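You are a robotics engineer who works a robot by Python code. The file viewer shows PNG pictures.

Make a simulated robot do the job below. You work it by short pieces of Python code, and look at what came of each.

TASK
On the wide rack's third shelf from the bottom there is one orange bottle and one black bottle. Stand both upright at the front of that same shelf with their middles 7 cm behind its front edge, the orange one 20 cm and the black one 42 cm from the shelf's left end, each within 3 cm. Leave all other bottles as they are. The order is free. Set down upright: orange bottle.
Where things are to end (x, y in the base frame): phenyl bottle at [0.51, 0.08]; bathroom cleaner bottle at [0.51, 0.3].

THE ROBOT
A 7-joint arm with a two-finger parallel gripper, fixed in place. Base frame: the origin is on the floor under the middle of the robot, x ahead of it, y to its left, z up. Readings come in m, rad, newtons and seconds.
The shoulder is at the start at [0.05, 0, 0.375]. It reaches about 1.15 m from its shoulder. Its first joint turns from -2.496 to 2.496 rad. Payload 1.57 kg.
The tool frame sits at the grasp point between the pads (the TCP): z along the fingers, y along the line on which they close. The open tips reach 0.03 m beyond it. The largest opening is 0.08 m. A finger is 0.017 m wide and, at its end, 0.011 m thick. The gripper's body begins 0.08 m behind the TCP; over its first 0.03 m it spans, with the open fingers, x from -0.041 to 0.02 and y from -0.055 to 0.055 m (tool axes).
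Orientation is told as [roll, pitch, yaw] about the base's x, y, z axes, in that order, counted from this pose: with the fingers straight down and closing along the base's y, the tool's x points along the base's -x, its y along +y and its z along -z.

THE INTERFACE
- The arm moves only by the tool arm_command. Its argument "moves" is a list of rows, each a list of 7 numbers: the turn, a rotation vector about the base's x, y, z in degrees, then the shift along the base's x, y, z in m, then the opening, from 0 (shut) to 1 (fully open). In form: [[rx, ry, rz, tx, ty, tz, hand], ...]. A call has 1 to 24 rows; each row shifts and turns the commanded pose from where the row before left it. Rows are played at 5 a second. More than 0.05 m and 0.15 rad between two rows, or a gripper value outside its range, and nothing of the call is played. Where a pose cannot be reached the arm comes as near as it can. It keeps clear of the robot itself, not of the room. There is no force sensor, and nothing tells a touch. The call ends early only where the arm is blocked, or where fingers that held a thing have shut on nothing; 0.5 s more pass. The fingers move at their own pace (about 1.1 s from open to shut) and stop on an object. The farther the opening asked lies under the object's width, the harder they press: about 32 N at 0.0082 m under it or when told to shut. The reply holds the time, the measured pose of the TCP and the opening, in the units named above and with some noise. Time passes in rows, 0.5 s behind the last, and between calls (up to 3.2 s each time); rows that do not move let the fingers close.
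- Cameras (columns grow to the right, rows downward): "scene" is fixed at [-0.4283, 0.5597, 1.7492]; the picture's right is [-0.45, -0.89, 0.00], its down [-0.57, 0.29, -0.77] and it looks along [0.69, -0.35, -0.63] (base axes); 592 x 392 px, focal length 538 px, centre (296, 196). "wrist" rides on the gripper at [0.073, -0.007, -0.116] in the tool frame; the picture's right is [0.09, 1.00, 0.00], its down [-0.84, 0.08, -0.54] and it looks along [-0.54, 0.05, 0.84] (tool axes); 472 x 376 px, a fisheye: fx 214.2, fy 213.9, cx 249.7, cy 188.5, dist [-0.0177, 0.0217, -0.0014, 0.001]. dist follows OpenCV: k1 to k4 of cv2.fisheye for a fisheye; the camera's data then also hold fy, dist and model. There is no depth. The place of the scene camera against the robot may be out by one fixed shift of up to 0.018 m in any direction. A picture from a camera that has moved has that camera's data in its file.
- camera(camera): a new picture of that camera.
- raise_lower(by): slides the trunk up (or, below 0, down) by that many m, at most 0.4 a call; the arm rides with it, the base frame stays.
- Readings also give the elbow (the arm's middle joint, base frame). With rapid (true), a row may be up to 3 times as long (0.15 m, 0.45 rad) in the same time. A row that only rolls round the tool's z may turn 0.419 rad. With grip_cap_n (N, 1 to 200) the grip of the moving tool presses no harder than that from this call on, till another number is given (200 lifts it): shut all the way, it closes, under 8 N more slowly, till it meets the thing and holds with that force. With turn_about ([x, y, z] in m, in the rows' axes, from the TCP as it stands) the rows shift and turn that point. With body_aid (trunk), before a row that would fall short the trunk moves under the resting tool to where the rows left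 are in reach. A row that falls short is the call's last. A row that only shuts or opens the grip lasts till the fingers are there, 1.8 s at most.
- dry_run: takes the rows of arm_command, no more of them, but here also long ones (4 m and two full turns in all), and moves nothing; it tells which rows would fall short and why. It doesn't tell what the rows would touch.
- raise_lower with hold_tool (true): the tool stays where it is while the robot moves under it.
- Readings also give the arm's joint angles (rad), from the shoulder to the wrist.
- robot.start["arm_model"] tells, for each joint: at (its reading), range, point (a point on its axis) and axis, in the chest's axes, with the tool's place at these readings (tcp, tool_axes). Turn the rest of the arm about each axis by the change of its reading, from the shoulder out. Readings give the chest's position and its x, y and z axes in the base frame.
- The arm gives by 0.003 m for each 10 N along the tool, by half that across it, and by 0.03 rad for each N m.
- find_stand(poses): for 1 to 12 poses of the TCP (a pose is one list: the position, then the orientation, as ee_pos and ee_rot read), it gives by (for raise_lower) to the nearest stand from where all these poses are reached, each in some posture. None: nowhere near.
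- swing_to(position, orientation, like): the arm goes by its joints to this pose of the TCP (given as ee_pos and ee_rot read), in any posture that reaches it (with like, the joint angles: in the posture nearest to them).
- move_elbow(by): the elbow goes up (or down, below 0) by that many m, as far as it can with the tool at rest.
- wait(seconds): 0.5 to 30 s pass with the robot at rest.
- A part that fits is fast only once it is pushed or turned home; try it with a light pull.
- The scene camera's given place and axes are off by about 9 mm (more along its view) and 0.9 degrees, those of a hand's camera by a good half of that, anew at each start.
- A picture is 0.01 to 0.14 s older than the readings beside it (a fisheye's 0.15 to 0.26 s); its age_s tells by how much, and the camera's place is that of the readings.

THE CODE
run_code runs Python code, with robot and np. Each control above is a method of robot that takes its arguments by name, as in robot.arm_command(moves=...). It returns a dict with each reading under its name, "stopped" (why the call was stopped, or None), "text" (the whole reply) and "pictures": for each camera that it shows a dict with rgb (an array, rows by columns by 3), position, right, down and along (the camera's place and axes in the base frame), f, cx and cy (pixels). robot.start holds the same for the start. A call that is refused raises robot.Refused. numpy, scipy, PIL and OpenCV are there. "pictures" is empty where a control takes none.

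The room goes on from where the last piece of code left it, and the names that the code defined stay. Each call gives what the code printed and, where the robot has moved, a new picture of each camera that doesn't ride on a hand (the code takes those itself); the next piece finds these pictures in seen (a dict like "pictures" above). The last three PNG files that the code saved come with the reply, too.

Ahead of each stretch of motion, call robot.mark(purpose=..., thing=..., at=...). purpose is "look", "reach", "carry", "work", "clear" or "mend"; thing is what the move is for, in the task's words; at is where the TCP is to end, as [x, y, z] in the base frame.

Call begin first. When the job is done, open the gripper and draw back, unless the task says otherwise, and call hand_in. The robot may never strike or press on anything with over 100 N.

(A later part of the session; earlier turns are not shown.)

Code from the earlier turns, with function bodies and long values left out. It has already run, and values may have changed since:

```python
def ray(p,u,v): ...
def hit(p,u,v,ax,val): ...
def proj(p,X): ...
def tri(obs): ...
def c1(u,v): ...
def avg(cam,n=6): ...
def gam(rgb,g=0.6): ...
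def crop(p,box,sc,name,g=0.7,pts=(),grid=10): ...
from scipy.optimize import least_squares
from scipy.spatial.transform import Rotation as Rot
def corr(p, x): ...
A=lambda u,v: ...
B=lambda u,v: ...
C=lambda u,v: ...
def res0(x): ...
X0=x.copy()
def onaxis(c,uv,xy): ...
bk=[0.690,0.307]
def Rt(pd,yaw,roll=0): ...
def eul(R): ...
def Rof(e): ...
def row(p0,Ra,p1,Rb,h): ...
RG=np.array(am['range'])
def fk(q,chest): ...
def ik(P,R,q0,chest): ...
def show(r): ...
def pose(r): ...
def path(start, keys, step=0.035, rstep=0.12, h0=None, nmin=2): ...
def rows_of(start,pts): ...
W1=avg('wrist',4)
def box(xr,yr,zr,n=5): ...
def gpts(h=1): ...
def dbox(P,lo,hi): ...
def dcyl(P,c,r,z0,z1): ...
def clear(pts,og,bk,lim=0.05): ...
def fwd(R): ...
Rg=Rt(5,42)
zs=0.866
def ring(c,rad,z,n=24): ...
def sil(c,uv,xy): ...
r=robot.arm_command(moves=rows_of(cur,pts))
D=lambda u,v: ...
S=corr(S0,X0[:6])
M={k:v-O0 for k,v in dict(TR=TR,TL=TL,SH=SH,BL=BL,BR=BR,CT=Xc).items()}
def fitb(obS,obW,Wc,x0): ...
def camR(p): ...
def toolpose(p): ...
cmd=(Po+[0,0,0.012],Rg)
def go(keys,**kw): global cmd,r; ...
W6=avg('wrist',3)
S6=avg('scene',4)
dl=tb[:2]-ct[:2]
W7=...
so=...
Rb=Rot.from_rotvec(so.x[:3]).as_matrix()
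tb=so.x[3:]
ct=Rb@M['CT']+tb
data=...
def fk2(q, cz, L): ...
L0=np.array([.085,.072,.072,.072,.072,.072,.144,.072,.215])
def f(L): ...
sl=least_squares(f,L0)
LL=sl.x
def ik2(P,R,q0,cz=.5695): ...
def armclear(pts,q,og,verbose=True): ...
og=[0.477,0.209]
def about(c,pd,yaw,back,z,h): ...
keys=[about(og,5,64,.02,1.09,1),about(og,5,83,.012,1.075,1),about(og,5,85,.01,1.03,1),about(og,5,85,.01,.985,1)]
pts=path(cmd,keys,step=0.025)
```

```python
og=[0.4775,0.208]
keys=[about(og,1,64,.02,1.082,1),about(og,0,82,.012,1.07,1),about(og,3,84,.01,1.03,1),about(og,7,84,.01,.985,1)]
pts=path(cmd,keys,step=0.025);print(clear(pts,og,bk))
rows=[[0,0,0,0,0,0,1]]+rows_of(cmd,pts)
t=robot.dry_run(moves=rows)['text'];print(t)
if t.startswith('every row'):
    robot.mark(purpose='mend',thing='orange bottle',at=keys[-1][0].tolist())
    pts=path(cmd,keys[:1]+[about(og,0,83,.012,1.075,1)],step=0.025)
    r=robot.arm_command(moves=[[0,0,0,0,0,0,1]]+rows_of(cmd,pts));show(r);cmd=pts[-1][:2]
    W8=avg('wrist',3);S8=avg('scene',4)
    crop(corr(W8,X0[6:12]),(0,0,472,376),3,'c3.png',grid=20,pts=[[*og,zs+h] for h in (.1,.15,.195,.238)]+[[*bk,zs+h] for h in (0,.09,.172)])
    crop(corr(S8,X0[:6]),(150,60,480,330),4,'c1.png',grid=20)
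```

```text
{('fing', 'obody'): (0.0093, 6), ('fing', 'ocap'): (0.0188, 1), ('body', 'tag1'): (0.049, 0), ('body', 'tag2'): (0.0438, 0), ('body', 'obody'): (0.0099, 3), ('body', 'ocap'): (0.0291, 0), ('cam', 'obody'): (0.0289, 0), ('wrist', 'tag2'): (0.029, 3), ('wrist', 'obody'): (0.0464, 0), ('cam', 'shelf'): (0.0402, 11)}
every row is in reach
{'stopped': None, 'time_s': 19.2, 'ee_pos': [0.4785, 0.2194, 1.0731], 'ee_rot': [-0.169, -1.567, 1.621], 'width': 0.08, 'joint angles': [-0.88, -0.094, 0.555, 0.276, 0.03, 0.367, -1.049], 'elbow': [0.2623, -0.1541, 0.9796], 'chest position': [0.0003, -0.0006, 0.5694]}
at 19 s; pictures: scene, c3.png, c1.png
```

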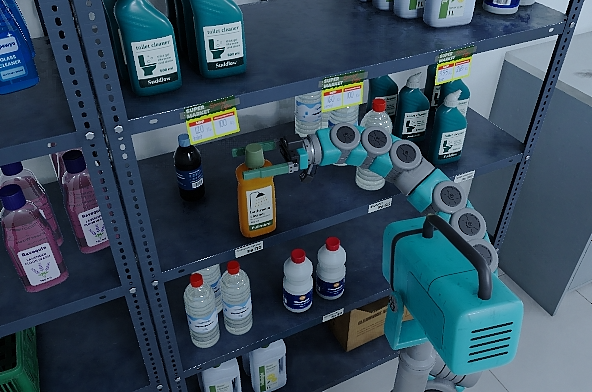

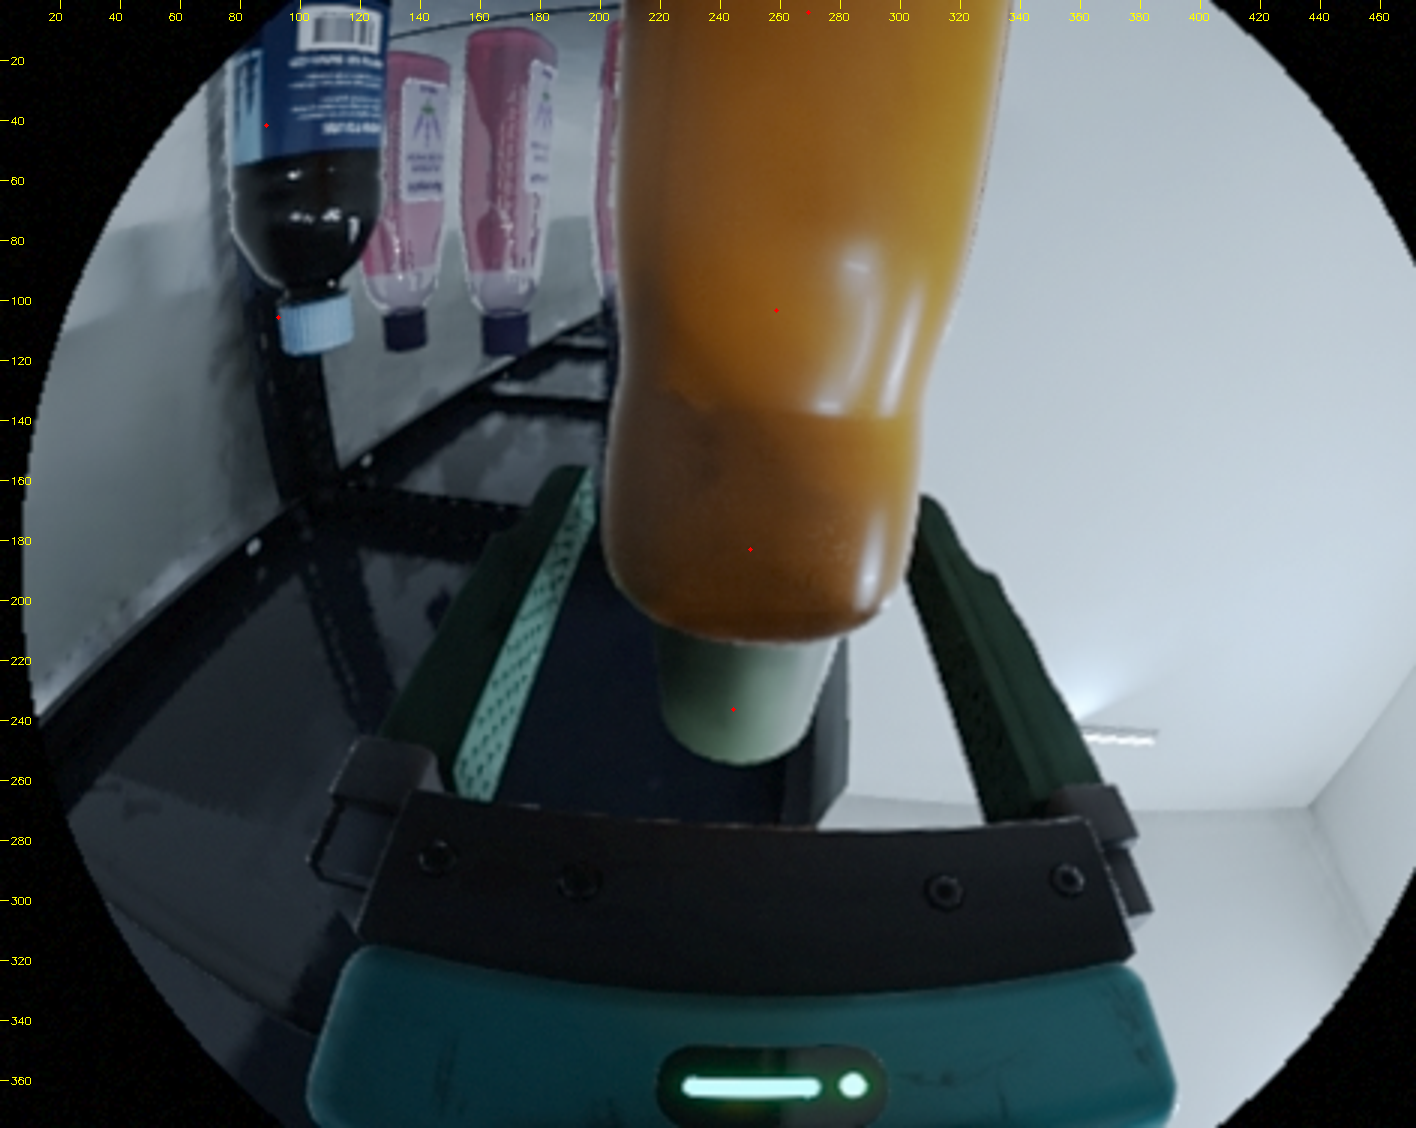

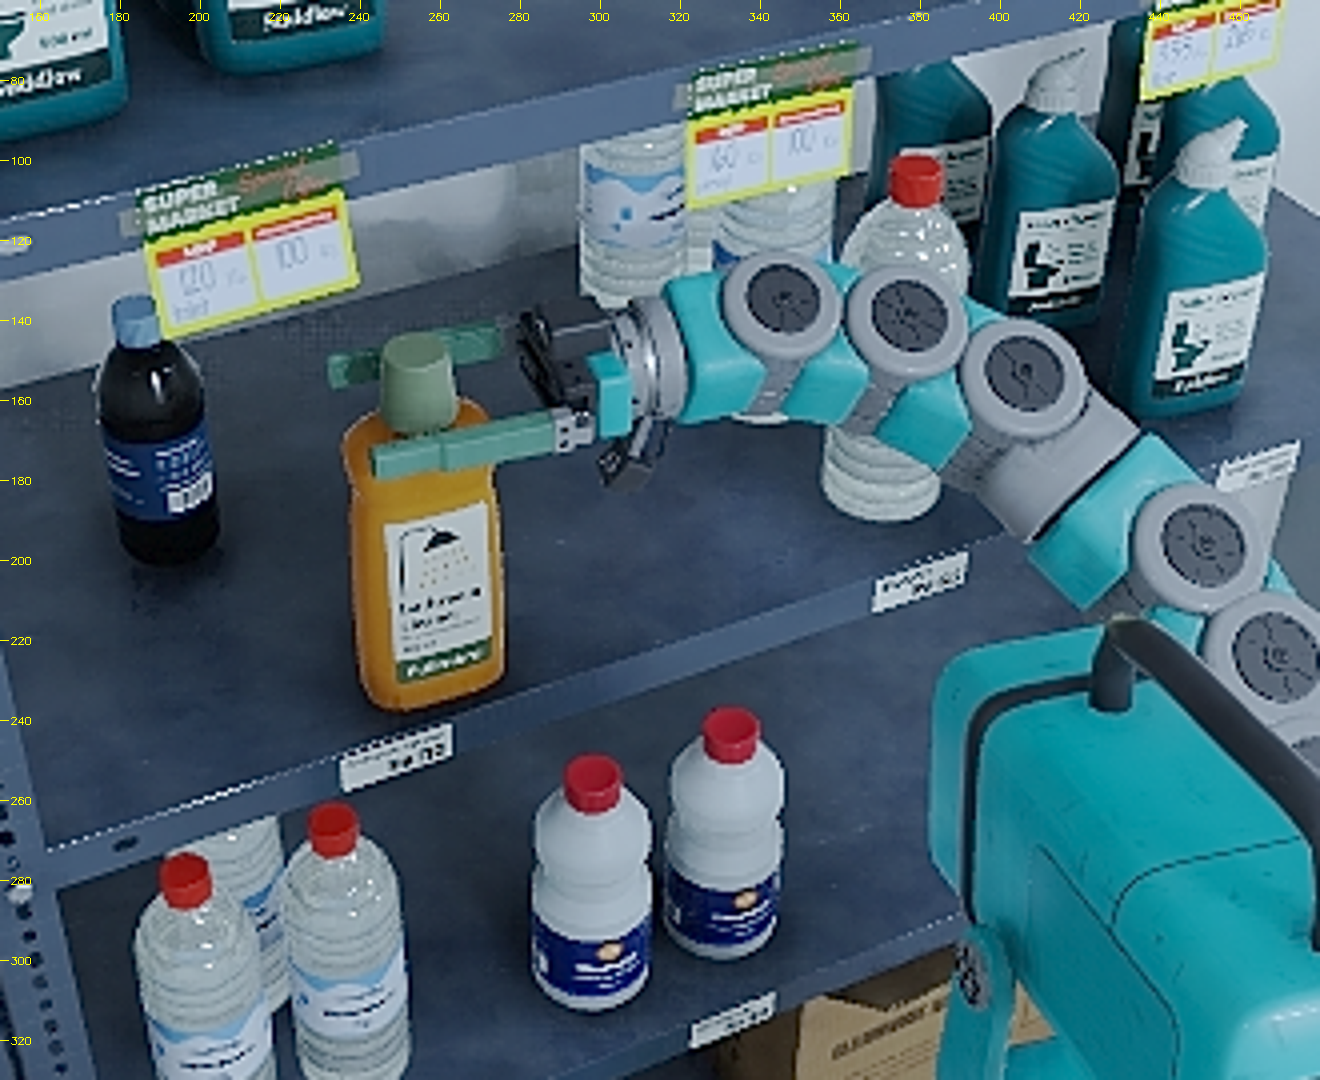

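```python
W=corr(W8,X0[6:12])
print('black cap',tri([(S,*c1(235,187)),(W,*C(318,343))]))
for uv in ((620,60),(1003,60),(604,520),(914,530),(662,700),(812,705)): print(sil(W,C(*uv),[og[0]-.002,og[1]-.02]) if uv[1]<600 else sil(W,C(*uv),og))
key=about(og,7,84,.008,.985,0.92)
pts=path(cmd,[key],step=0.025,h0=1);print(clear(pts,og,bk));armclear(pts,r['joint angles'],og)
rows=rows_of(cmd,pts)+[[0,0,0,0,0,0,0]]
t=robot.dry_run(moves=rows)['text'];print(t)
if t.startswith('every row'):
    robot.mark(purpose='reach',thing='orange bottle',at=key[0].tolist())
    r=robot.arm_command(moves=rows);show(r);cmd=pts[-1][:2]
    P_,R_=pose(r);print('dev',P_-cmd[0],Rot.from_matrix(cmd[1].T@R_).as_rotvec())
    W9=avg('wrist',3);S9=avg('scene',4)
    crop(corr(W9,X0[6:12]),(0,0,472,376),3,'c3.png',grid=20)
    crop(corr(S9,X0[:6]),(150,60,480,330),4,'c1.png',grid=20)
```

```text
black cap (array([0.6715, 0.3119, 1.0501]), [np.float64(0.000990689478183059), np.float64(0.000990689478183056)])
(np.float64(0.9813532803305584), np.float64(-0.02261604597313606))
(np.float64(0.9759055348274637), np.float64(0.022969259494723258))
(np.float64(1.043191011705886), np.float64(-0.02284023837792254))
(np.float64(1.0393549006288456), np.float64(0.022490359418649533))
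(np.float64(1.100944086289709), np.float64(-0.01632884602695431))
(np.float64(1.0972312663077968), np.float64(0.01728046061957011))
{('fing', 'obody'): (0.0075, 5), ('fing', 'ocap'): (0.0184, 1), ('body', 'obody'): (0.0201, 5), ('body', 'ocap'): (0.0459, 3), ('cam', 'obody'): (0.0458, 0), ('wrist', 'tag2'): (0.0405, 0), ('cam', 'shelf'): (0.0402, 5)}
0 [0.479 0.22  1.067] [-0.87 -0.09  0.56  0.28  0.02  0.37 -1.06] 0.0 {'shelf': 0.179, 'tag2': 0.101, 'tag1': 0.211, 'water': 0.083, 'org': 0.098}
1 [0.479 0.219 1.051] [-0.84 -0.09  0.57  0.29 -0.    0.37 -1.07] 0.0 {'shelf': 0.172, 'tag2': 0.112, 'tag1': 0.218, 'water': 0.082, 'org': 0.099}
2 [0.479 0.218 1.027] [-0.8  -0.09  0.59  0.3  -0.03  0.37 -1.08] 0.0 {'shelf': 0.161, 'tag2': 0.13, 'tag1': 0.229, 'water': 0.081, 'org': 0.1}
3 [0.478 0.217 1.006] [-0.77 -0.09  0.61  0.31 -0.06  0.37 -1.1 ] 0.0 {'shelf': 0.151, 'tag2': 0.144, 'tag1': 0.24, 'water': 0.08, 'org': 0.101}
4 [0.478 0.216 0.992] [-0.74 -0.09  0.61  0.32 -0.08  0.37 -1.11] 0.0 {'shelf': 0.143, 'tag2': 0.154, 'tag1': 0.247, 'water': 0.079, 'org': 0.101}
5 [0.478 0.216 0.985] [-0.73 -0.09  0.62  0.32 -0.09  0.37 -1.11] 0.0 {'shelf': 0.138, 'tag2': 0.159, 'tag1': 0.251, 'water': 0.079, 'org': 0.101}
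every row is in reach
{'stopped': None, 'time_s': 22.2, 'ee_pos': [0.4782, 0.2171, 0.9834], 'ee_rot': [0.028, -1.445, 1.446], 'width': 0.0509, 'joint angles': [-0.546, -0.045, 0.534, 0.347, 0.227, 0.38, -1.264], 'elbow': [0.2495, -0.1576, 0.9729], 'chest position': [0.0004, -0.0005, 0.5694]}
dev [-0.0001  0.0011 -0.0016] [-0.0081  0.0036  0.0025]
at 22 s; pictures: scene, c3.png, c1.png
```

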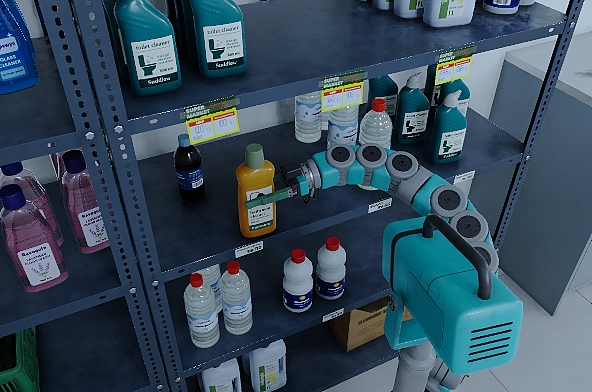

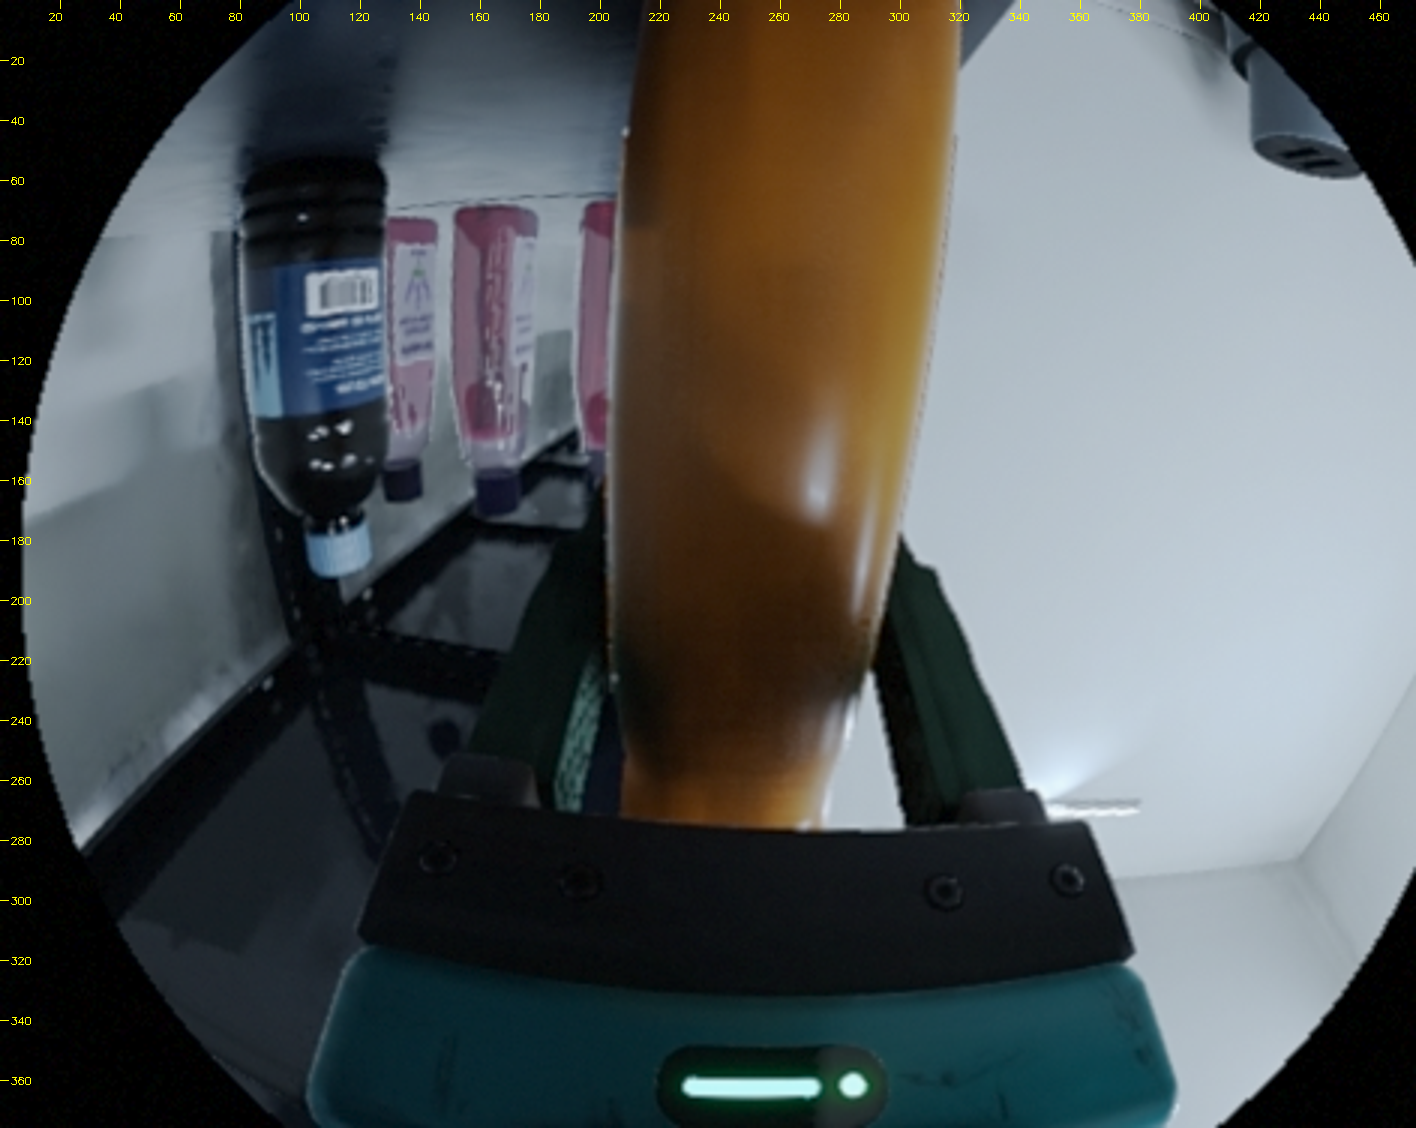

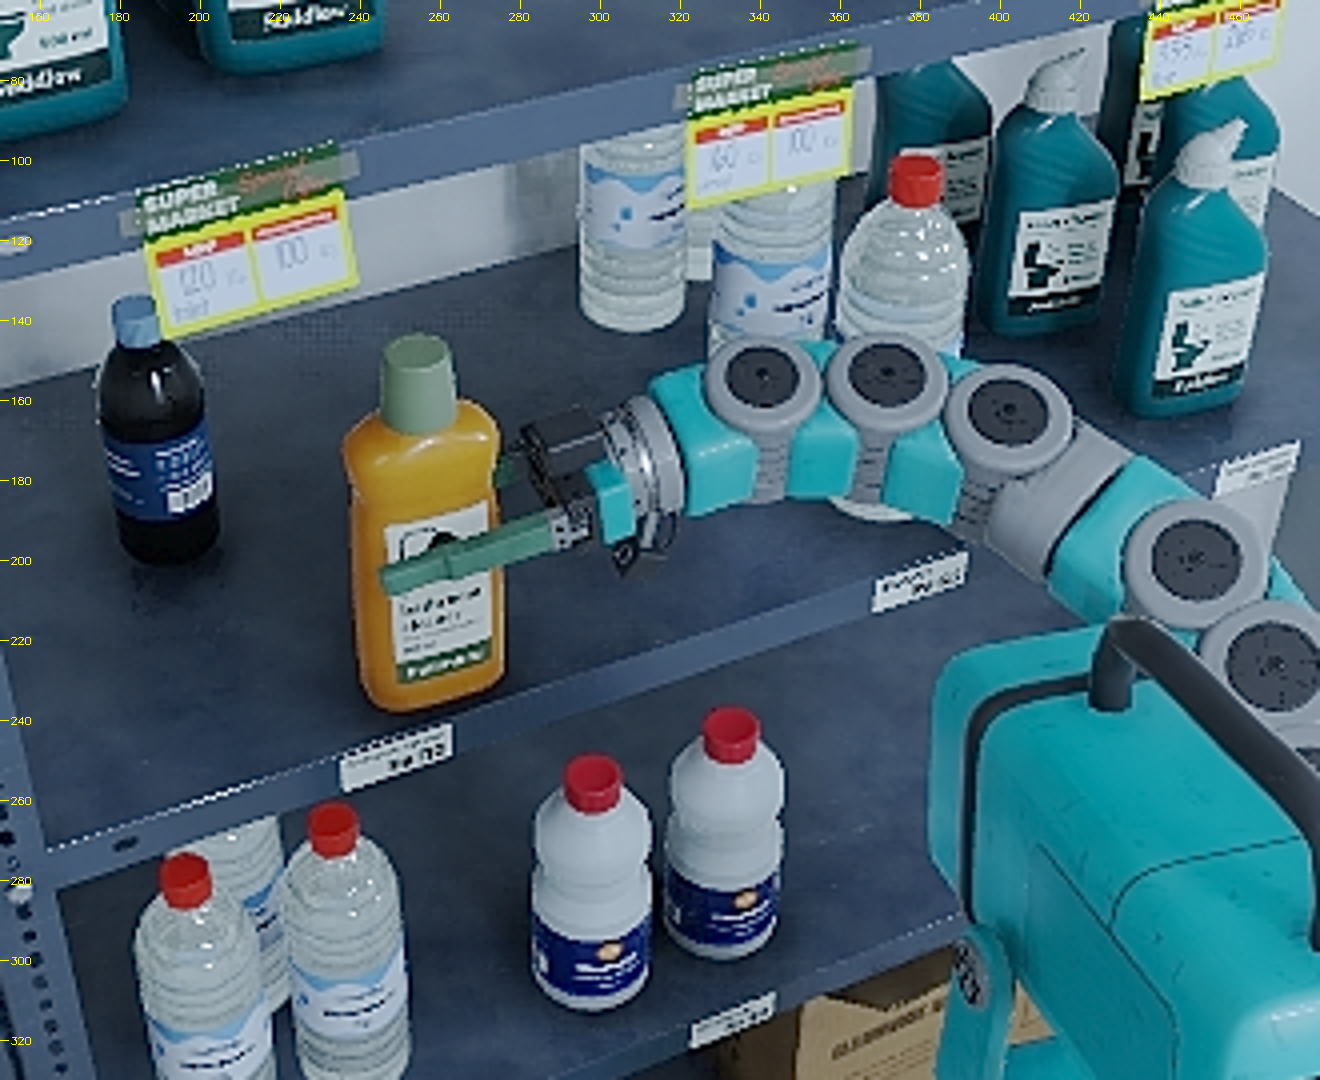

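```python
grip=(cmd[0].copy(),cmd[1].copy())
Po=grip[0]+[0.51-og[0],0.30-og[1],0]
robot.mark(purpose='carry',thing='orange bottle',at=Po.tolist())
go([(grip[0]+[0,0,0.025],grip[1],0)],step=0.015)
W10=avg('wrist',3);S10=avg('scene',4)
crop(corr(W10,X0[6:12]),(0,0,472,376),3,'c3.png',grid=20)
crop(corr(S10,X0[:6]),(150,60,480,330),4,'c1.png',grid=20,pts=[[*og,1.105],[*og,1.13]])
```

```text
{'stopped': None, 'time_s': 23.5, 'ee_pos': [0.4785, 0.2167, 1.0083], 'ee_rot': [0.034, -1.445, 1.439], 'width': 0.0511, 'joint angles': [-0.583, -0.042, 0.504, 0.325, 0.26, 0.394, -1.222], 'elbow': [0.2485, -0.1519, 0.9889], 'chest position': [0.0005, -0.0004, 0.5694]}
dev [ 0.0002  0.0007 -0.0017] [-0.0071  0.0036  0.0034]
at 23 s; pictures: scene, c3.png, c1.png
```

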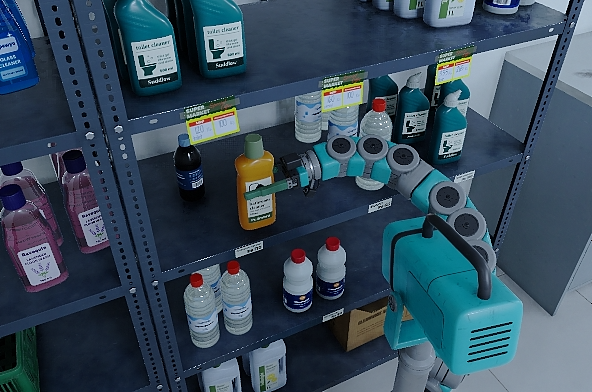

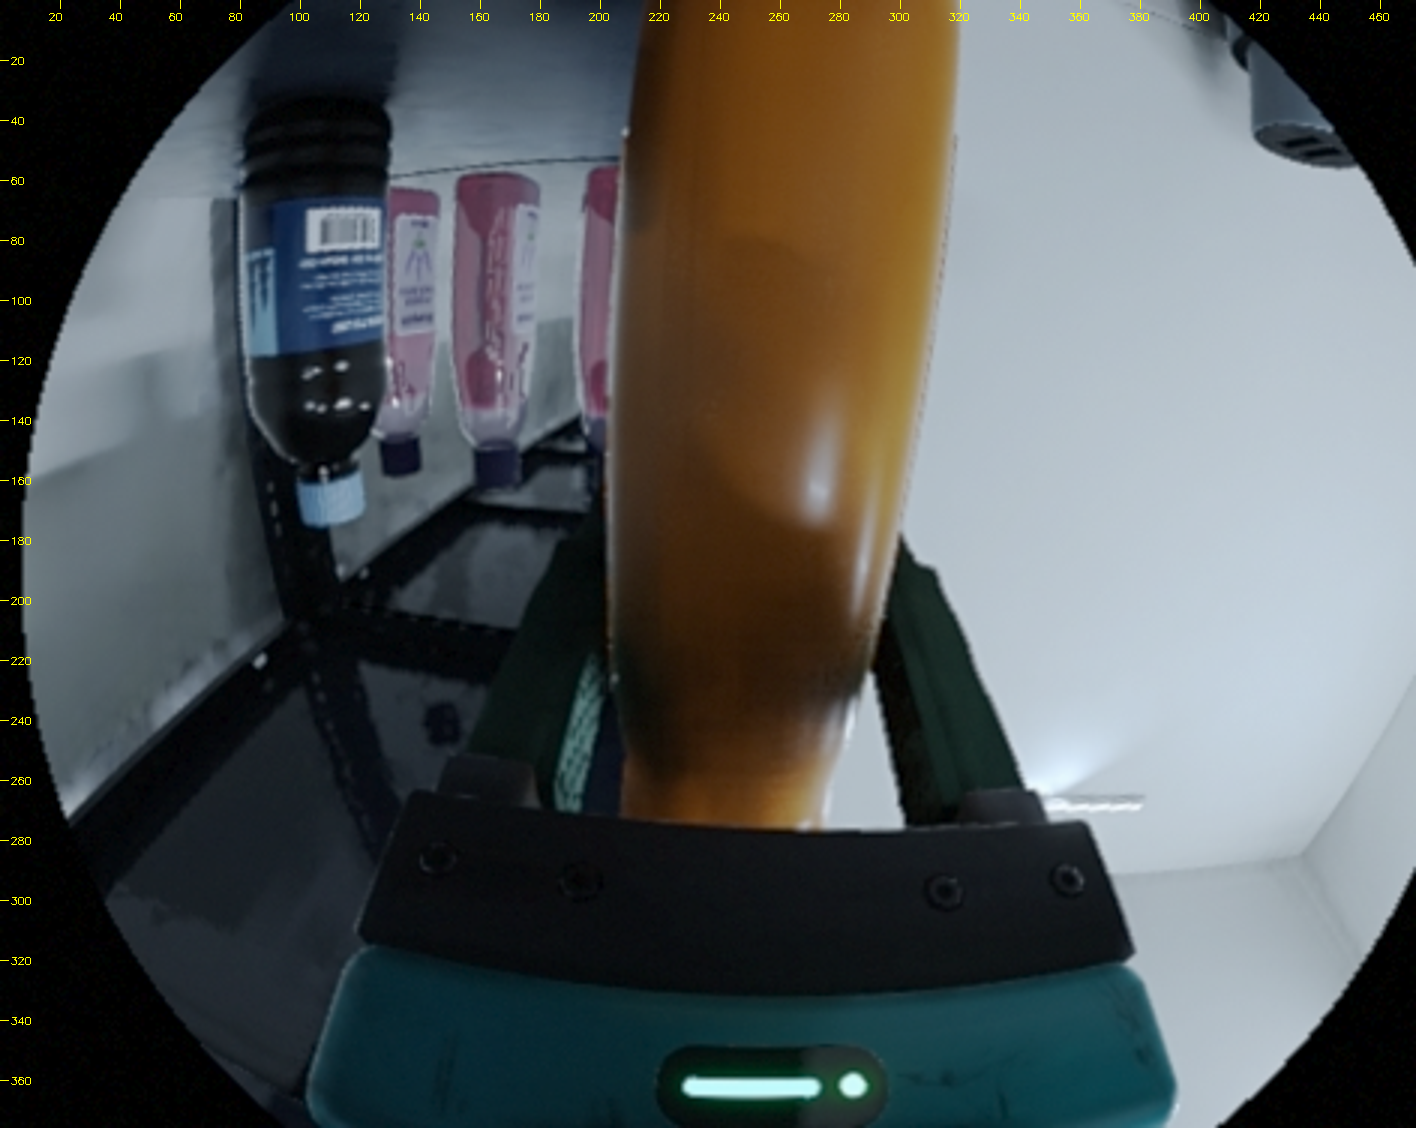

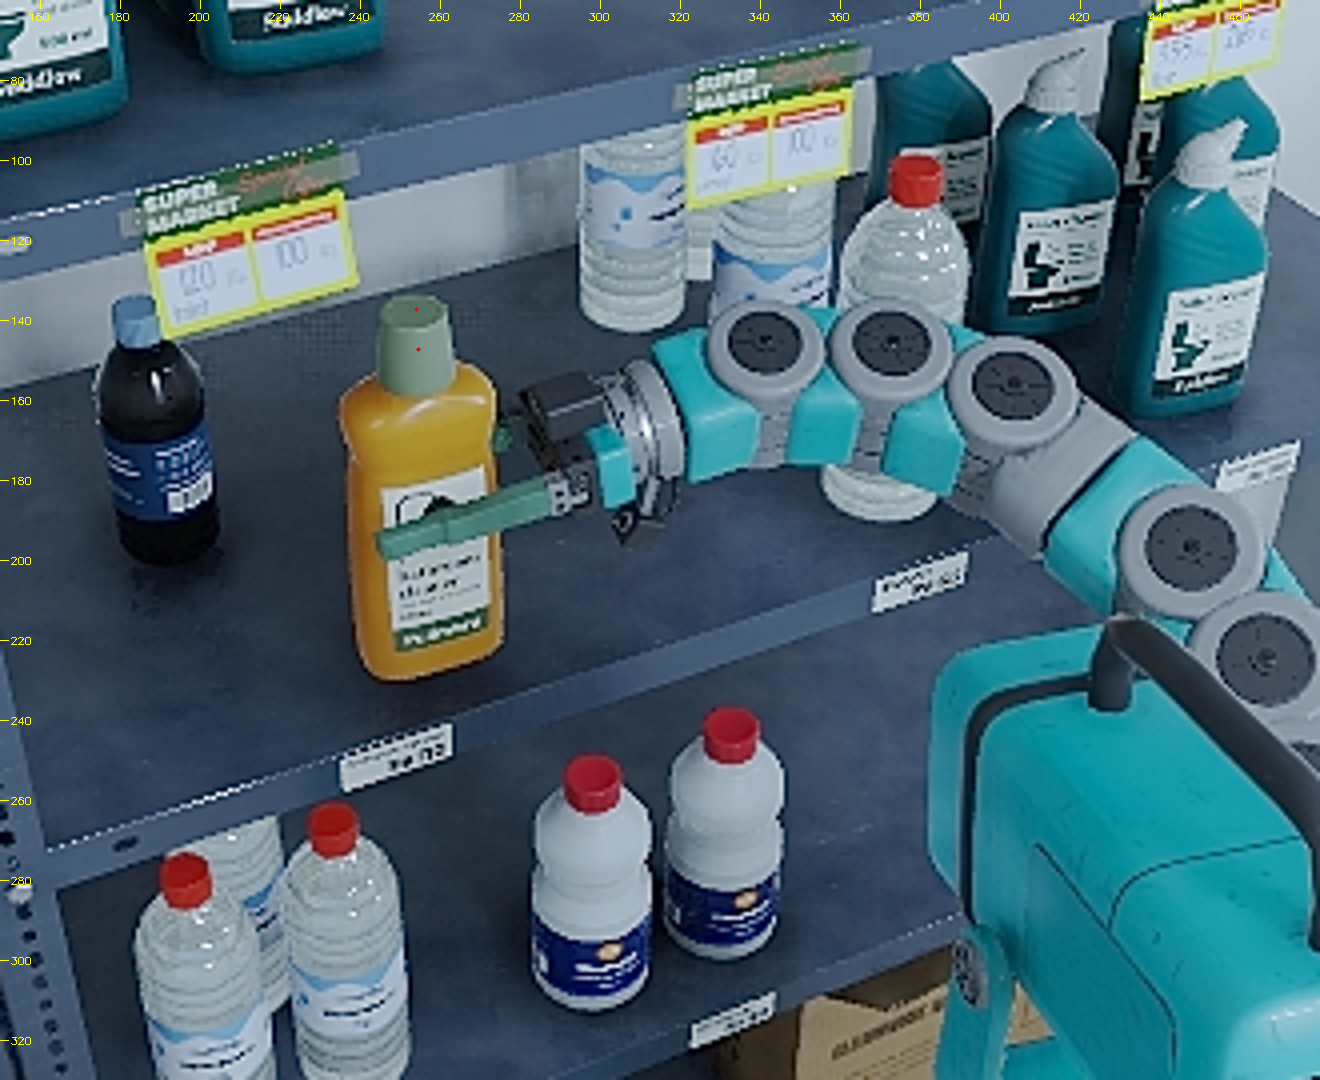

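```python
og=[0.51,0.30]
key=about(og,7,82,.008,.9845,0)
k1=((grip[0]+key[0])/2+[0,0,.025],Rt(7,83),0);k2=(key[0]+[0,-.001,.014],key[1],0)
pts=path(cmd,[k1,k2,key],step=0.016)
print(len(pts));armclear(pts[::3],r['joint angles'],og)
t=robot.dry_run(moves=rows_of(cmd,pts))['text'];print(t)
if t.startswith('every row'):
    robot.mark(purpose='carry',thing='orange bottle',at=key[0].tolist())
    go([k1,k2,key],step=0.016)
    W11=avg('wrist',4);S11=avg('scene',4)
    crop(corr(W11,X0[6:12]),(0,0,472,376),3,'c3.png',grid=20)
    crop(corr(S11,X0[:6]),(150,60,480,330),4,'c1.png',grid=20,pts=[[*og,1.105]])
```

```text
10
0 [0.48  0.221 1.01 ] [-0.59 -0.04  0.5   0.32  0.26  0.39 -1.23] 0.0 {'shelf': 0.163, 'tag2': 0.134, 'tag1': 0.231, 'water': 0.083, 'org': 0.19}
1 [0.493 0.257 1.01 ] [-0.65 -0.03  0.48  0.32  0.29  0.36 -1.23] 0.0 {'shelf': 0.163, 'tag2': 0.134, 'tag1': 0.205, 'water': 0.101, 'org': 0.152}
2 [0.508 0.298 1.004] [-0.72 -0.01  0.47  0.32  0.33  0.33 -1.24] 0.0 {'shelf': 0.157, 'tag2': 0.139, 'tag1': 0.185, 'water': 0.12, 'org': 0.11}
3 [0.511 0.308 0.984] [-0.72 -0.01  0.48  0.34  0.31  0.31 -1.28] 0.0 {'shelf': 0.137, 'tag2': 0.157, 'tag1': 0.197, 'water': 0.122, 'org': 0.1}
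every row is in reach
{'stopped': None, 'time_s': 25.8, 'ee_pos': [0.5117, 0.3086, 0.9852], 'ee_rot': [0.021, -1.446, 1.415], 'width': 0.0511, 'joint angles': [-0.726, -0.012, 0.483, 0.337, 0.311, 0.312, -1.276], 'elbow': [0.2871, -0.0916, 0.9863], 'chest position': [0.0006, -0.0002, 0.5695]}
dev [0.0006 0.0007 0.0007] [-0.005   0.0026  0.002 ]
at 26 s; pictures: scene, c3.png, c1.png
```

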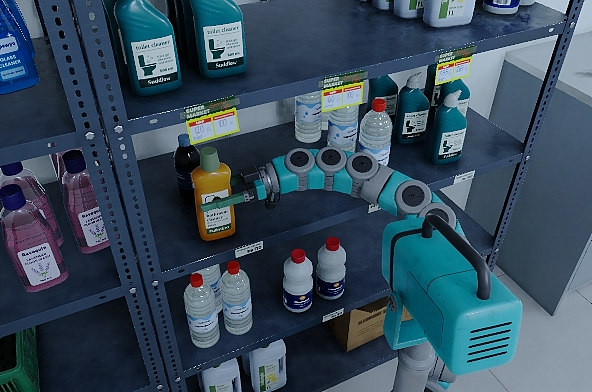

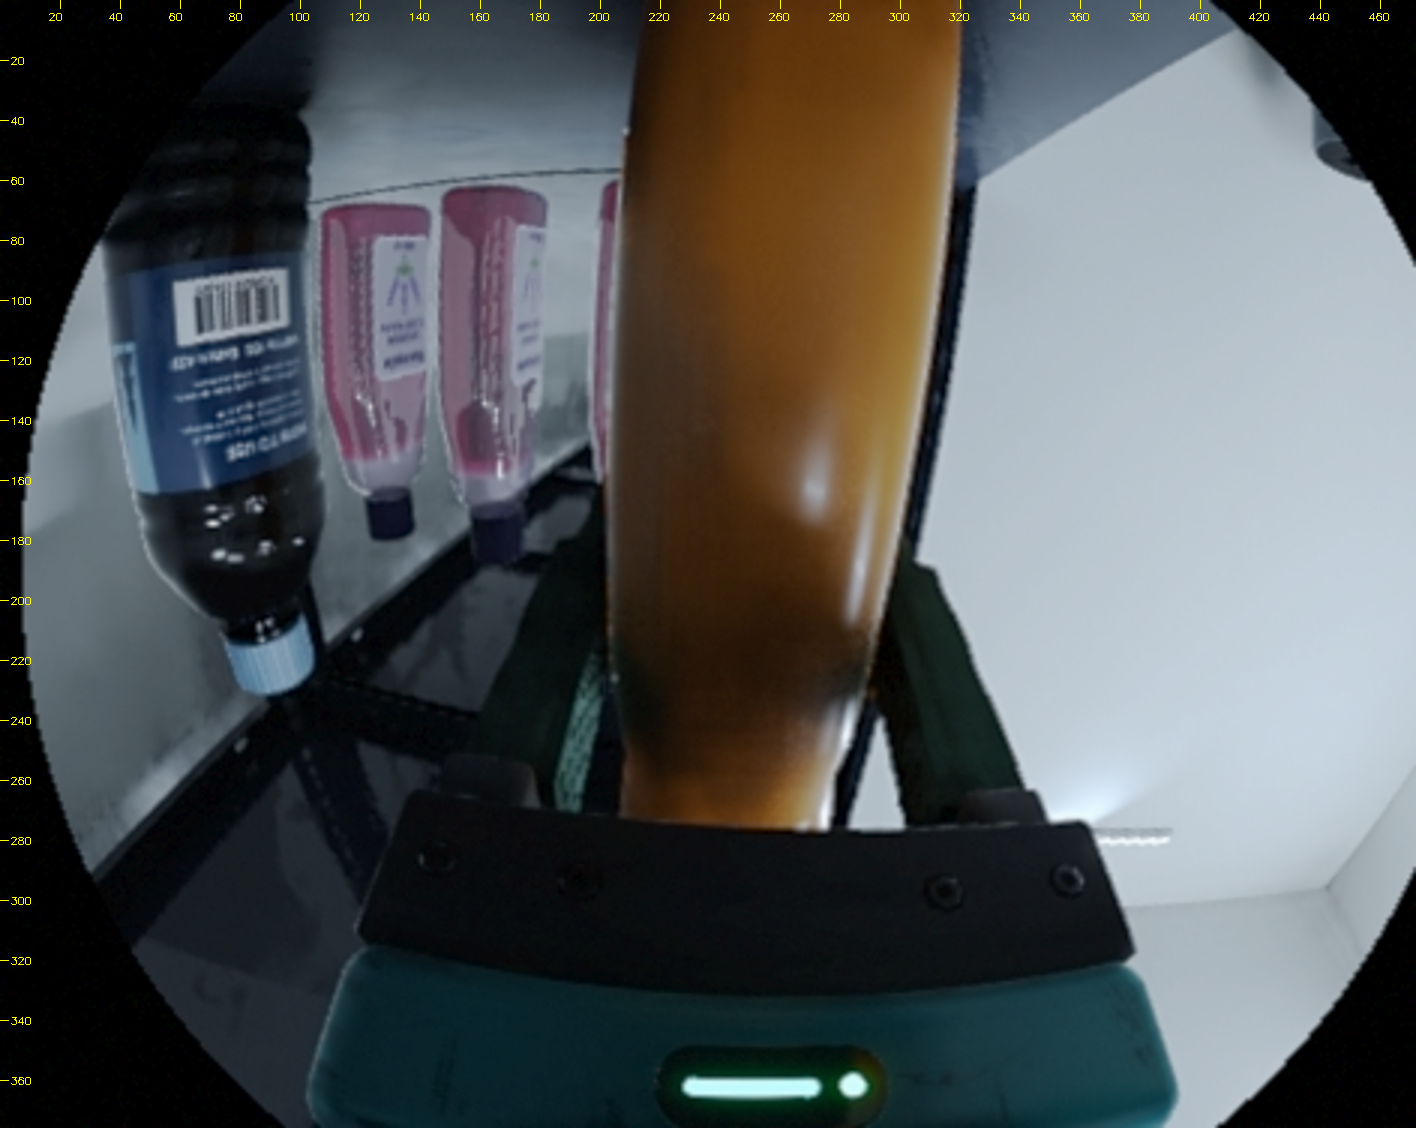

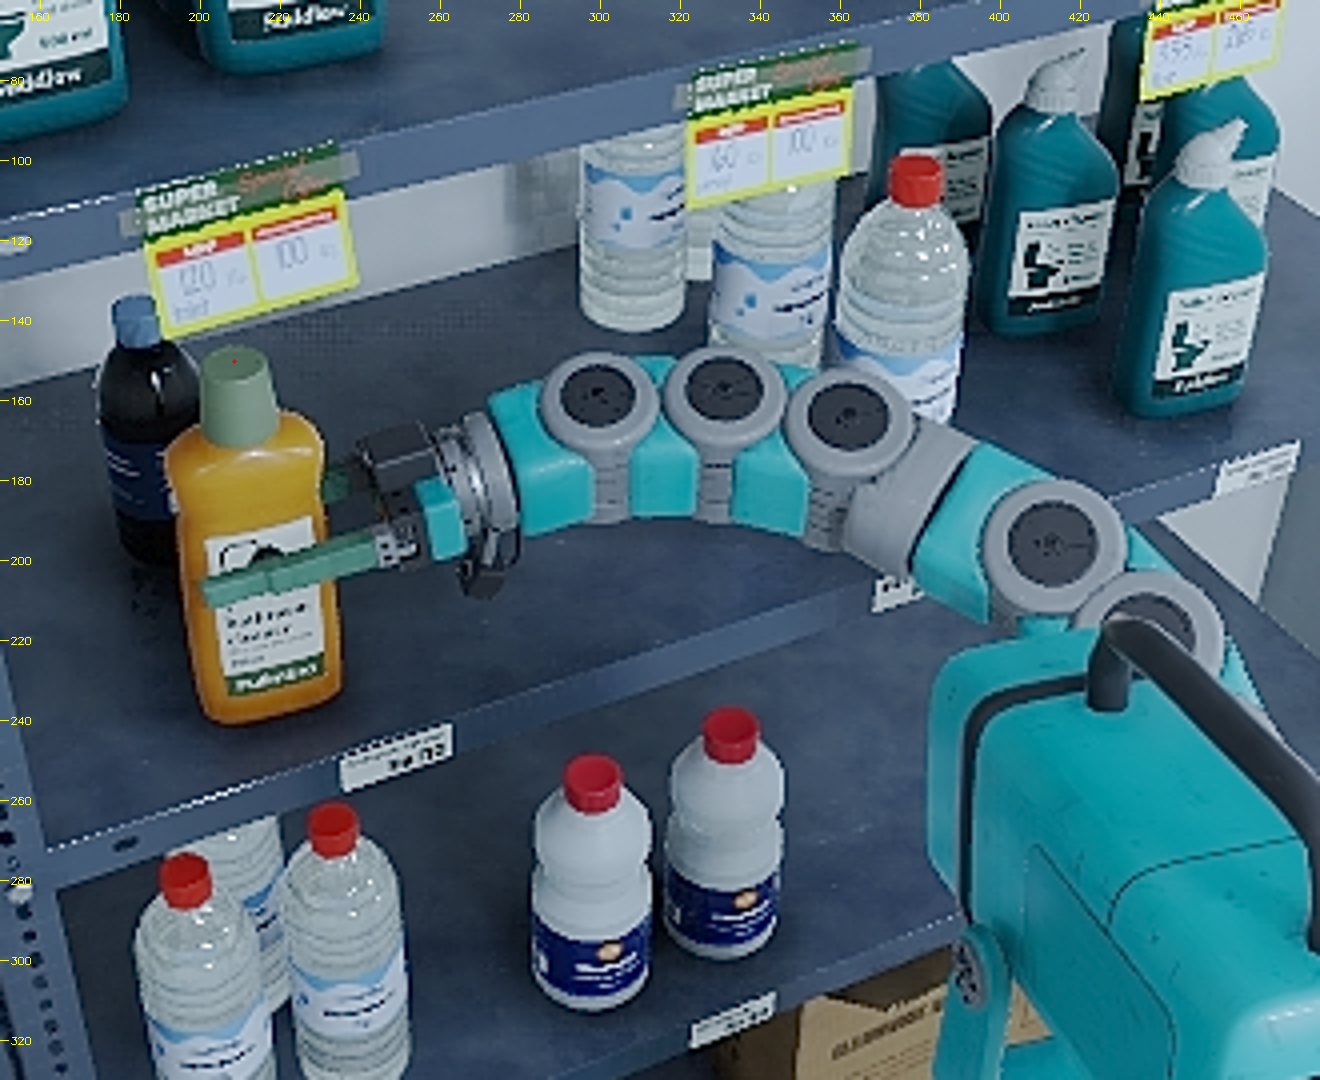

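```python
print(toolpose(W9)[0],toolpose(W11)[0])
Ws=[corr(x,X0[6:12]) for x in (W8,W9,W10,W11)]
obs=[(S,*c1(235,187)),(Ws[0],*C(318,345)),(Ws[1],*C(340,566)),(Ws[2],*C(332,518)),(Ws[3],*C(276,676))]
Xb,e=tri(obs);print(Xb,np.round(e,4));print(tri(obs[1:]))
bk=Xb[:2].tolist()
for Wx,uvs in ((Ws[0],((232,160),(383,150))),(Ws[1],((243,330),(385,320),(255,440),(387,430),(243,200),(388,200))),(Ws[2],((243,280),(386,270))),(Ws[3],((114,350),(305,330),(135,490),(318,450),(145,540),(325,510)))):
    print([tuple(np.round(sil(Wx,C(*uv),bk),4).tolist()) for uv in uvs])
print([tuple(np.round(sil(S,c1(*uv),bk),4).tolist()) for uv in ((172,350),(358,325),(180,400),(363,375),(201,530),(379,505))])
YB=54;PD=12;ZB=0.971
keys=[about(og,7,80,-.05,.985,1),about(og,8,72,-.092,.984,1),(np.array([.535,.190,.982]),Rt(10,61),1),about(bk,PD,YB,-.125,ZB+.006,1),about(bk,PD,YB,-.08,ZB+.003,1)]
pts=path(cmd,keys,step=0.028);print(len(pts),clear(pts,og,bk));q=armclear(pts,r['joint angles'],og)
p2=path(pts[-1][:2],[about(bk,PD,YB,0.004,ZB,1)],step=.025);print(clear(p2,og,bk));q=armclear(p2,q,og)
p3=path(p2[-1][:2],[about(bk,PD,YB,0,ZB+.02,.8),about([.51,.08],PD,YB,0.004,ZB+.02,.8)],step=.03);print(clear(p3,og,[2,2]));q=armclear(p3,q,og)
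print(robot.dry_run(moves=rows_of(cmd,pts[::2]+p2[1::2]+p2[-1:]+p3[::2]+p3[-1:]))['text'])
```

```text
[0.4799 0.2181 0.9815] [0.5132 0.3107 0.9808]
[0.674  0.3108 1.0499] [0.0023 0.0028 0.0016 0.0011 0.0011]
(array([0.6772, 0.3134, 1.0519]), [np.float64(0.002477237434355205), np.float64(0.0009614798856276613), np.float64(0.001072301330657942), np.float64(0.0011610835288443397)])
[(0.9693, -0.0278), (0.9735, 0.0342)]
[(0.936, -0.0318), (0.9396, 0.0318), (0.9832, -0.0316), (0.989, 0.0302), (0.8821, -0.0304), (0.887, 0.0326)]
[(0.9388, -0.0305), (0.9413, 0.0324)]
[(0.9303, -0.0298), (0.9346, 0.0305), (0.9711, -0.0307), (0.9727, 0.0313), (0.9867, -0.0314), (0.9929, 0.0308)]
[(0.985, 0.0308), (0.9853, -0.034), (0.9634, 0.0309), (0.9637, -0.0335), (0.9053, 0.0312), (0.9054, -0.0332)]
13 {('fing', 'obody'): (0.0035, 3), ('body', 'obody'): (0.028, 0), ('cam', 'shelf'): (0.0394, 12), ('fing', 'black'): (0.0301, 12)}
0 [0.511 0.299 0.985] [-0.71 -0.01  0.49  0.34  0.3   0.32 -1.28] 0.0 {'shelf': 0.138, 'tag2': 0.157, 'tag1': 0.201, 'water': 0.118, 'org': 0.109}
1 [0.509 0.282 0.985] [-0.67 -0.02  0.5   0.34  0.29  0.32 -1.27] 0.0 {'shelf': 0.138, 'tag2': 0.157, 'tag1': 0.209, 'water': 0.11, 'org': 0.126}
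2 [0.503 0.256 0.985] [-0.61 -0.03  0.51  0.35  0.26  0.33 -1.26] 0.0 {'shelf': 0.138, 'tag2': 0.157, 'tag1': 0.223, 'water': 0.103, 'org': 0.151}
3 [0.492 0.233 0.985] [-0.53 -0.05  0.51  0.38  0.23  0.31 -1.24] 0.0 {'shelf': 0.138, 'tag2': 0.157, 'tag1': 0.236, 'water': 0.105, 'org': 0.175}
4 [0.482 0.211 0.984] [-0.42 -0.07  0.5   0.41  0.2   0.27 -1.18] 0.0 {'shelf': 0.14, 'tag2': 0.157, 'tag1': 0.247, 'water': 0.127, 'org': 0.197}
5 [0.501 0.197 0.983] [-0.39 -0.07  0.48  0.42  0.2   0.25 -1.15] 0.0 {'shelf': 0.141, 'tag2': 0.155, 'tag1': 0.252, 'water': 0.126, 'org': 0.204}
6 [0.527 0.191 0.982] [-0.39 -0.06  0.46  0.41  0.21  0.24 -1.13] 0.0 {'shelf': 0.143, 'tag2': 0.151, 'tag1': 0.253, 'water': 0.119, 'org': 0.203}
7 [0.553 0.192 0.981] [-0.41 -0.05  0.43  0.4   0.23  0.22 -1.11] 0.0 {'shelf': 0.144, 'tag2': 0.147, 'tag1': 0.249, 'water': 0.116, 'org': 0.195}
8 [0.578 0.199 0.979] [-0.43 -0.03  0.4   0.39  0.25  0.21 -1.08] 0.0 {'shelf': 0.144, 'tag2': 0.143, 'tag1': 0.243, 'water': 0.116, 'org': 0.182}
9 [0.601 0.21  0.977] [-0.47 -0.01  0.39  0.37  0.26  0.2  -1.07] 0.0 {'shelf': 0.143, 'tag2': 0.141, 'tag1': 0.238, 'water': 0.116, 'org': 0.169}
10 [0.616 0.226 0.975] [-0.52  0.    0.38  0.36  0.28  0.2  -1.07] 0.0 {'shelf': 0.142, 'tag2': 0.142, 'tag1': 0.234, 'water': 0.12, 'org': 0.152}
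11 [0.624 0.239 0.974] [-0.54  0.01  0.37  0.35  0.29  0.19 -1.07] 0.0 {'shelf': 0.141, 'tag2': 0.142, 'tag1': 0.229, 'water': 0.126, 'org': 0.139}
12 [0.627 0.246 0.974] [-0.56  0.01  0.37  0.35  0.29  0.19 -1.07] 0.0 {'shelf': 0.14, 'tag2': 0.143, 'tag1': 0.227, 'water': 0.13, 'org': 0.133}
{('fing', 'obody'): (0.0235, 0), ('fing', 'black'): (0.007, 4), ('body', 'obody'): (0.0252, 1), ('cam', 'shelf'): (0.0364, 5), ('wrist', 'obody'): (0.0258, 5), ('body', 'black'): (0.0376, 5)}
0 [0.631 0.252 0.974] [-0.57  0.02  0.37  0.35  0.3   0.19 -1.07] 0.0 {'shelf': 0.14, 'tag2': 0.143, 'tag1': 0.226, 'water': 0.132, 'org': 0.127}
1 [0.64  0.264 0.973] [-0.6   0.03  0.36  0.34  0.31  0.19 -1.06] 0.0 {'shelf': 0.139, 'tag2': 0.143, 'tag1': 0.224, 'water': 0.137, 'org': 0.115}
2 [0.654 0.283 0.972] [-0.64  0.05  0.35  0.32  0.33  0.19 -1.06] 0.0 {'shelf': 0.139, 'tag2': 0.144, 'tag1': 0.221, 'water': 0.144, 'org': 0.1}
3 [0.665 0.298 0.972] [-0.67  0.06  0.35  0.3   0.34  0.19 -1.05] 0.0 {'shelf': 0.138, 'tag2': 0.145, 'tag1': 0.218, 'water': 0.152, 'org': 0.09}
4 [0.673 0.309 0.971] [-0.69  0.07  0.34  0.29  0.35  0.19 -1.05] 0.0 {'shelf': 0.137, 'tag2': 0.145, 'tag1': 0.216, 'water': 0.158, 'org': 0.085}
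5 [0.676 0.314 0.971] [-0.7   0.08  0.34  0.29  0.36  0.2  -1.05] 0.0 {'shelf': 0.137, 'tag2': 0.146, 'tag1': 0.215, 'water': 0.161, 'org': 0.083}
{('body', 'obody'): (0.0253, 1), ('cam', 'shelf'): (0.0457, 0), ('wrist', 'obody'): (0.0253, 1), ('fing', 'obody'): (0.0318, 3), ('wrist', 'water1'): (0.0369, 12)}
0 [0.676 0.313 0.98 ] [-0.69  0.08  0.33  0.28  0.36  0.2  -1.03] 0.0 {'shelf': 0.146, 'tag2': 0.138, 'tag1': 0.209, 'water': 0.162, 'org': 0.083}
1 [0.67  0.305 0.991] [-0.68  0.07  0.32  0.28  0.36  0.21 -1.01] 0.0 {'shelf': 0.157, 'tag2': 0.129, 'tag1': 0.204, 'water': 0.158, 'org': 0.087}
2 [0.653 0.282 0.991] [-0.64  0.05  0.33  0.3   0.34  0.21 -1.02] 0.0 {'shelf': 0.157, 'tag2': 0.128, 'tag1': 0.208, 'water': 0.146, 'org': 0.101}
3 [0.637 0.259 0.991] [-0.59  0.03  0.34  0.32  0.31  0.21 -1.03] 0.0 {'shelf': 0.157, 'tag2': 0.127, 'tag1': 0.212, 'water': 0.136, 'org': 0.12}
4 [0.621 0.236 0.991] [-0.55  0.01  0.36  0.34  0.29  0.21 -1.03] 0.0 {'shelf': 0.157, 'tag2': 0.127, 'tag1': 0.218, 'water': 0.126, 'org': 0.142}
5 [0.605 0.214 0.991] [-0.49 -0.01  0.37  0.36  0.27  0.21 -1.04] 0.0 {'shelf': 0.157, 'tag2': 0.127, 'tag1': 0.228, 'water': 0.117, 'org': 0.165}
6 [0.589 0.191 0.991] [-0.44 -0.02  0.38  0.37  0.25  0.22 -1.04] 0.0 {'shelf': 0.157, 'tag2': 0.129, 'tag1': 0.24, 'water': 0.111, 'org': 0.188}
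7 [0.572 0.168 0.991] [-0.38 -0.04  0.4   0.38  0.23  0.23 -1.05] 0.0 {'shelf': 0.157, 'tag2': 0.132, 'tag1': 0.255, 'water': 0.105, 'org': 0.211}
8 [0.556 0.145 0.991] [-0.33 -0.05  0.42  0.39  0.2   0.24 -1.05] 0.0 {'shelf': 0.157, 'tag2': 0.134, 'tag1': 0.272, 'water': 0.1, 'org': 0.234}
9 [0.54  0.122 0.991] [-0.26 -0.07  0.43  0.4   0.18  0.25 -1.06] 0.0 {'shelf': 0.157, 'tag2': 0.136, 'tag1': 0.29, 'water': 0.095, 'org': 0.259}
10 [0.526 0.103 0.991] [-0.21 -0.08  0.45  0.4   0.16  0.27 -1.06] 0.0 {'shelf': 0.157, 'tag2': 0.14, 'tag1': 0.307, 'water': 0.094, 'org': 0.28}
11 [0.517 0.09  0.991] [-0.18 -0.08  0.46  0.4   0.15  0.28 -1.06] 0.0 {'shelf': 0.158, 'tag2': 0.144, 'tag1': 0.319, 'water': 0.094, 'org': 0.295}
12 [0.512 0.083 0.991] [-0.16 -0.08  0.47  0.4   0.14  0.29 -1.06] 0.0 {'shelf': 0.158, 'tag2': 0.145, 'tag1': 0.325, 'water': 0.094, 'org': 0.302}
every row is in reach
at 26 s; pictures: scene
```

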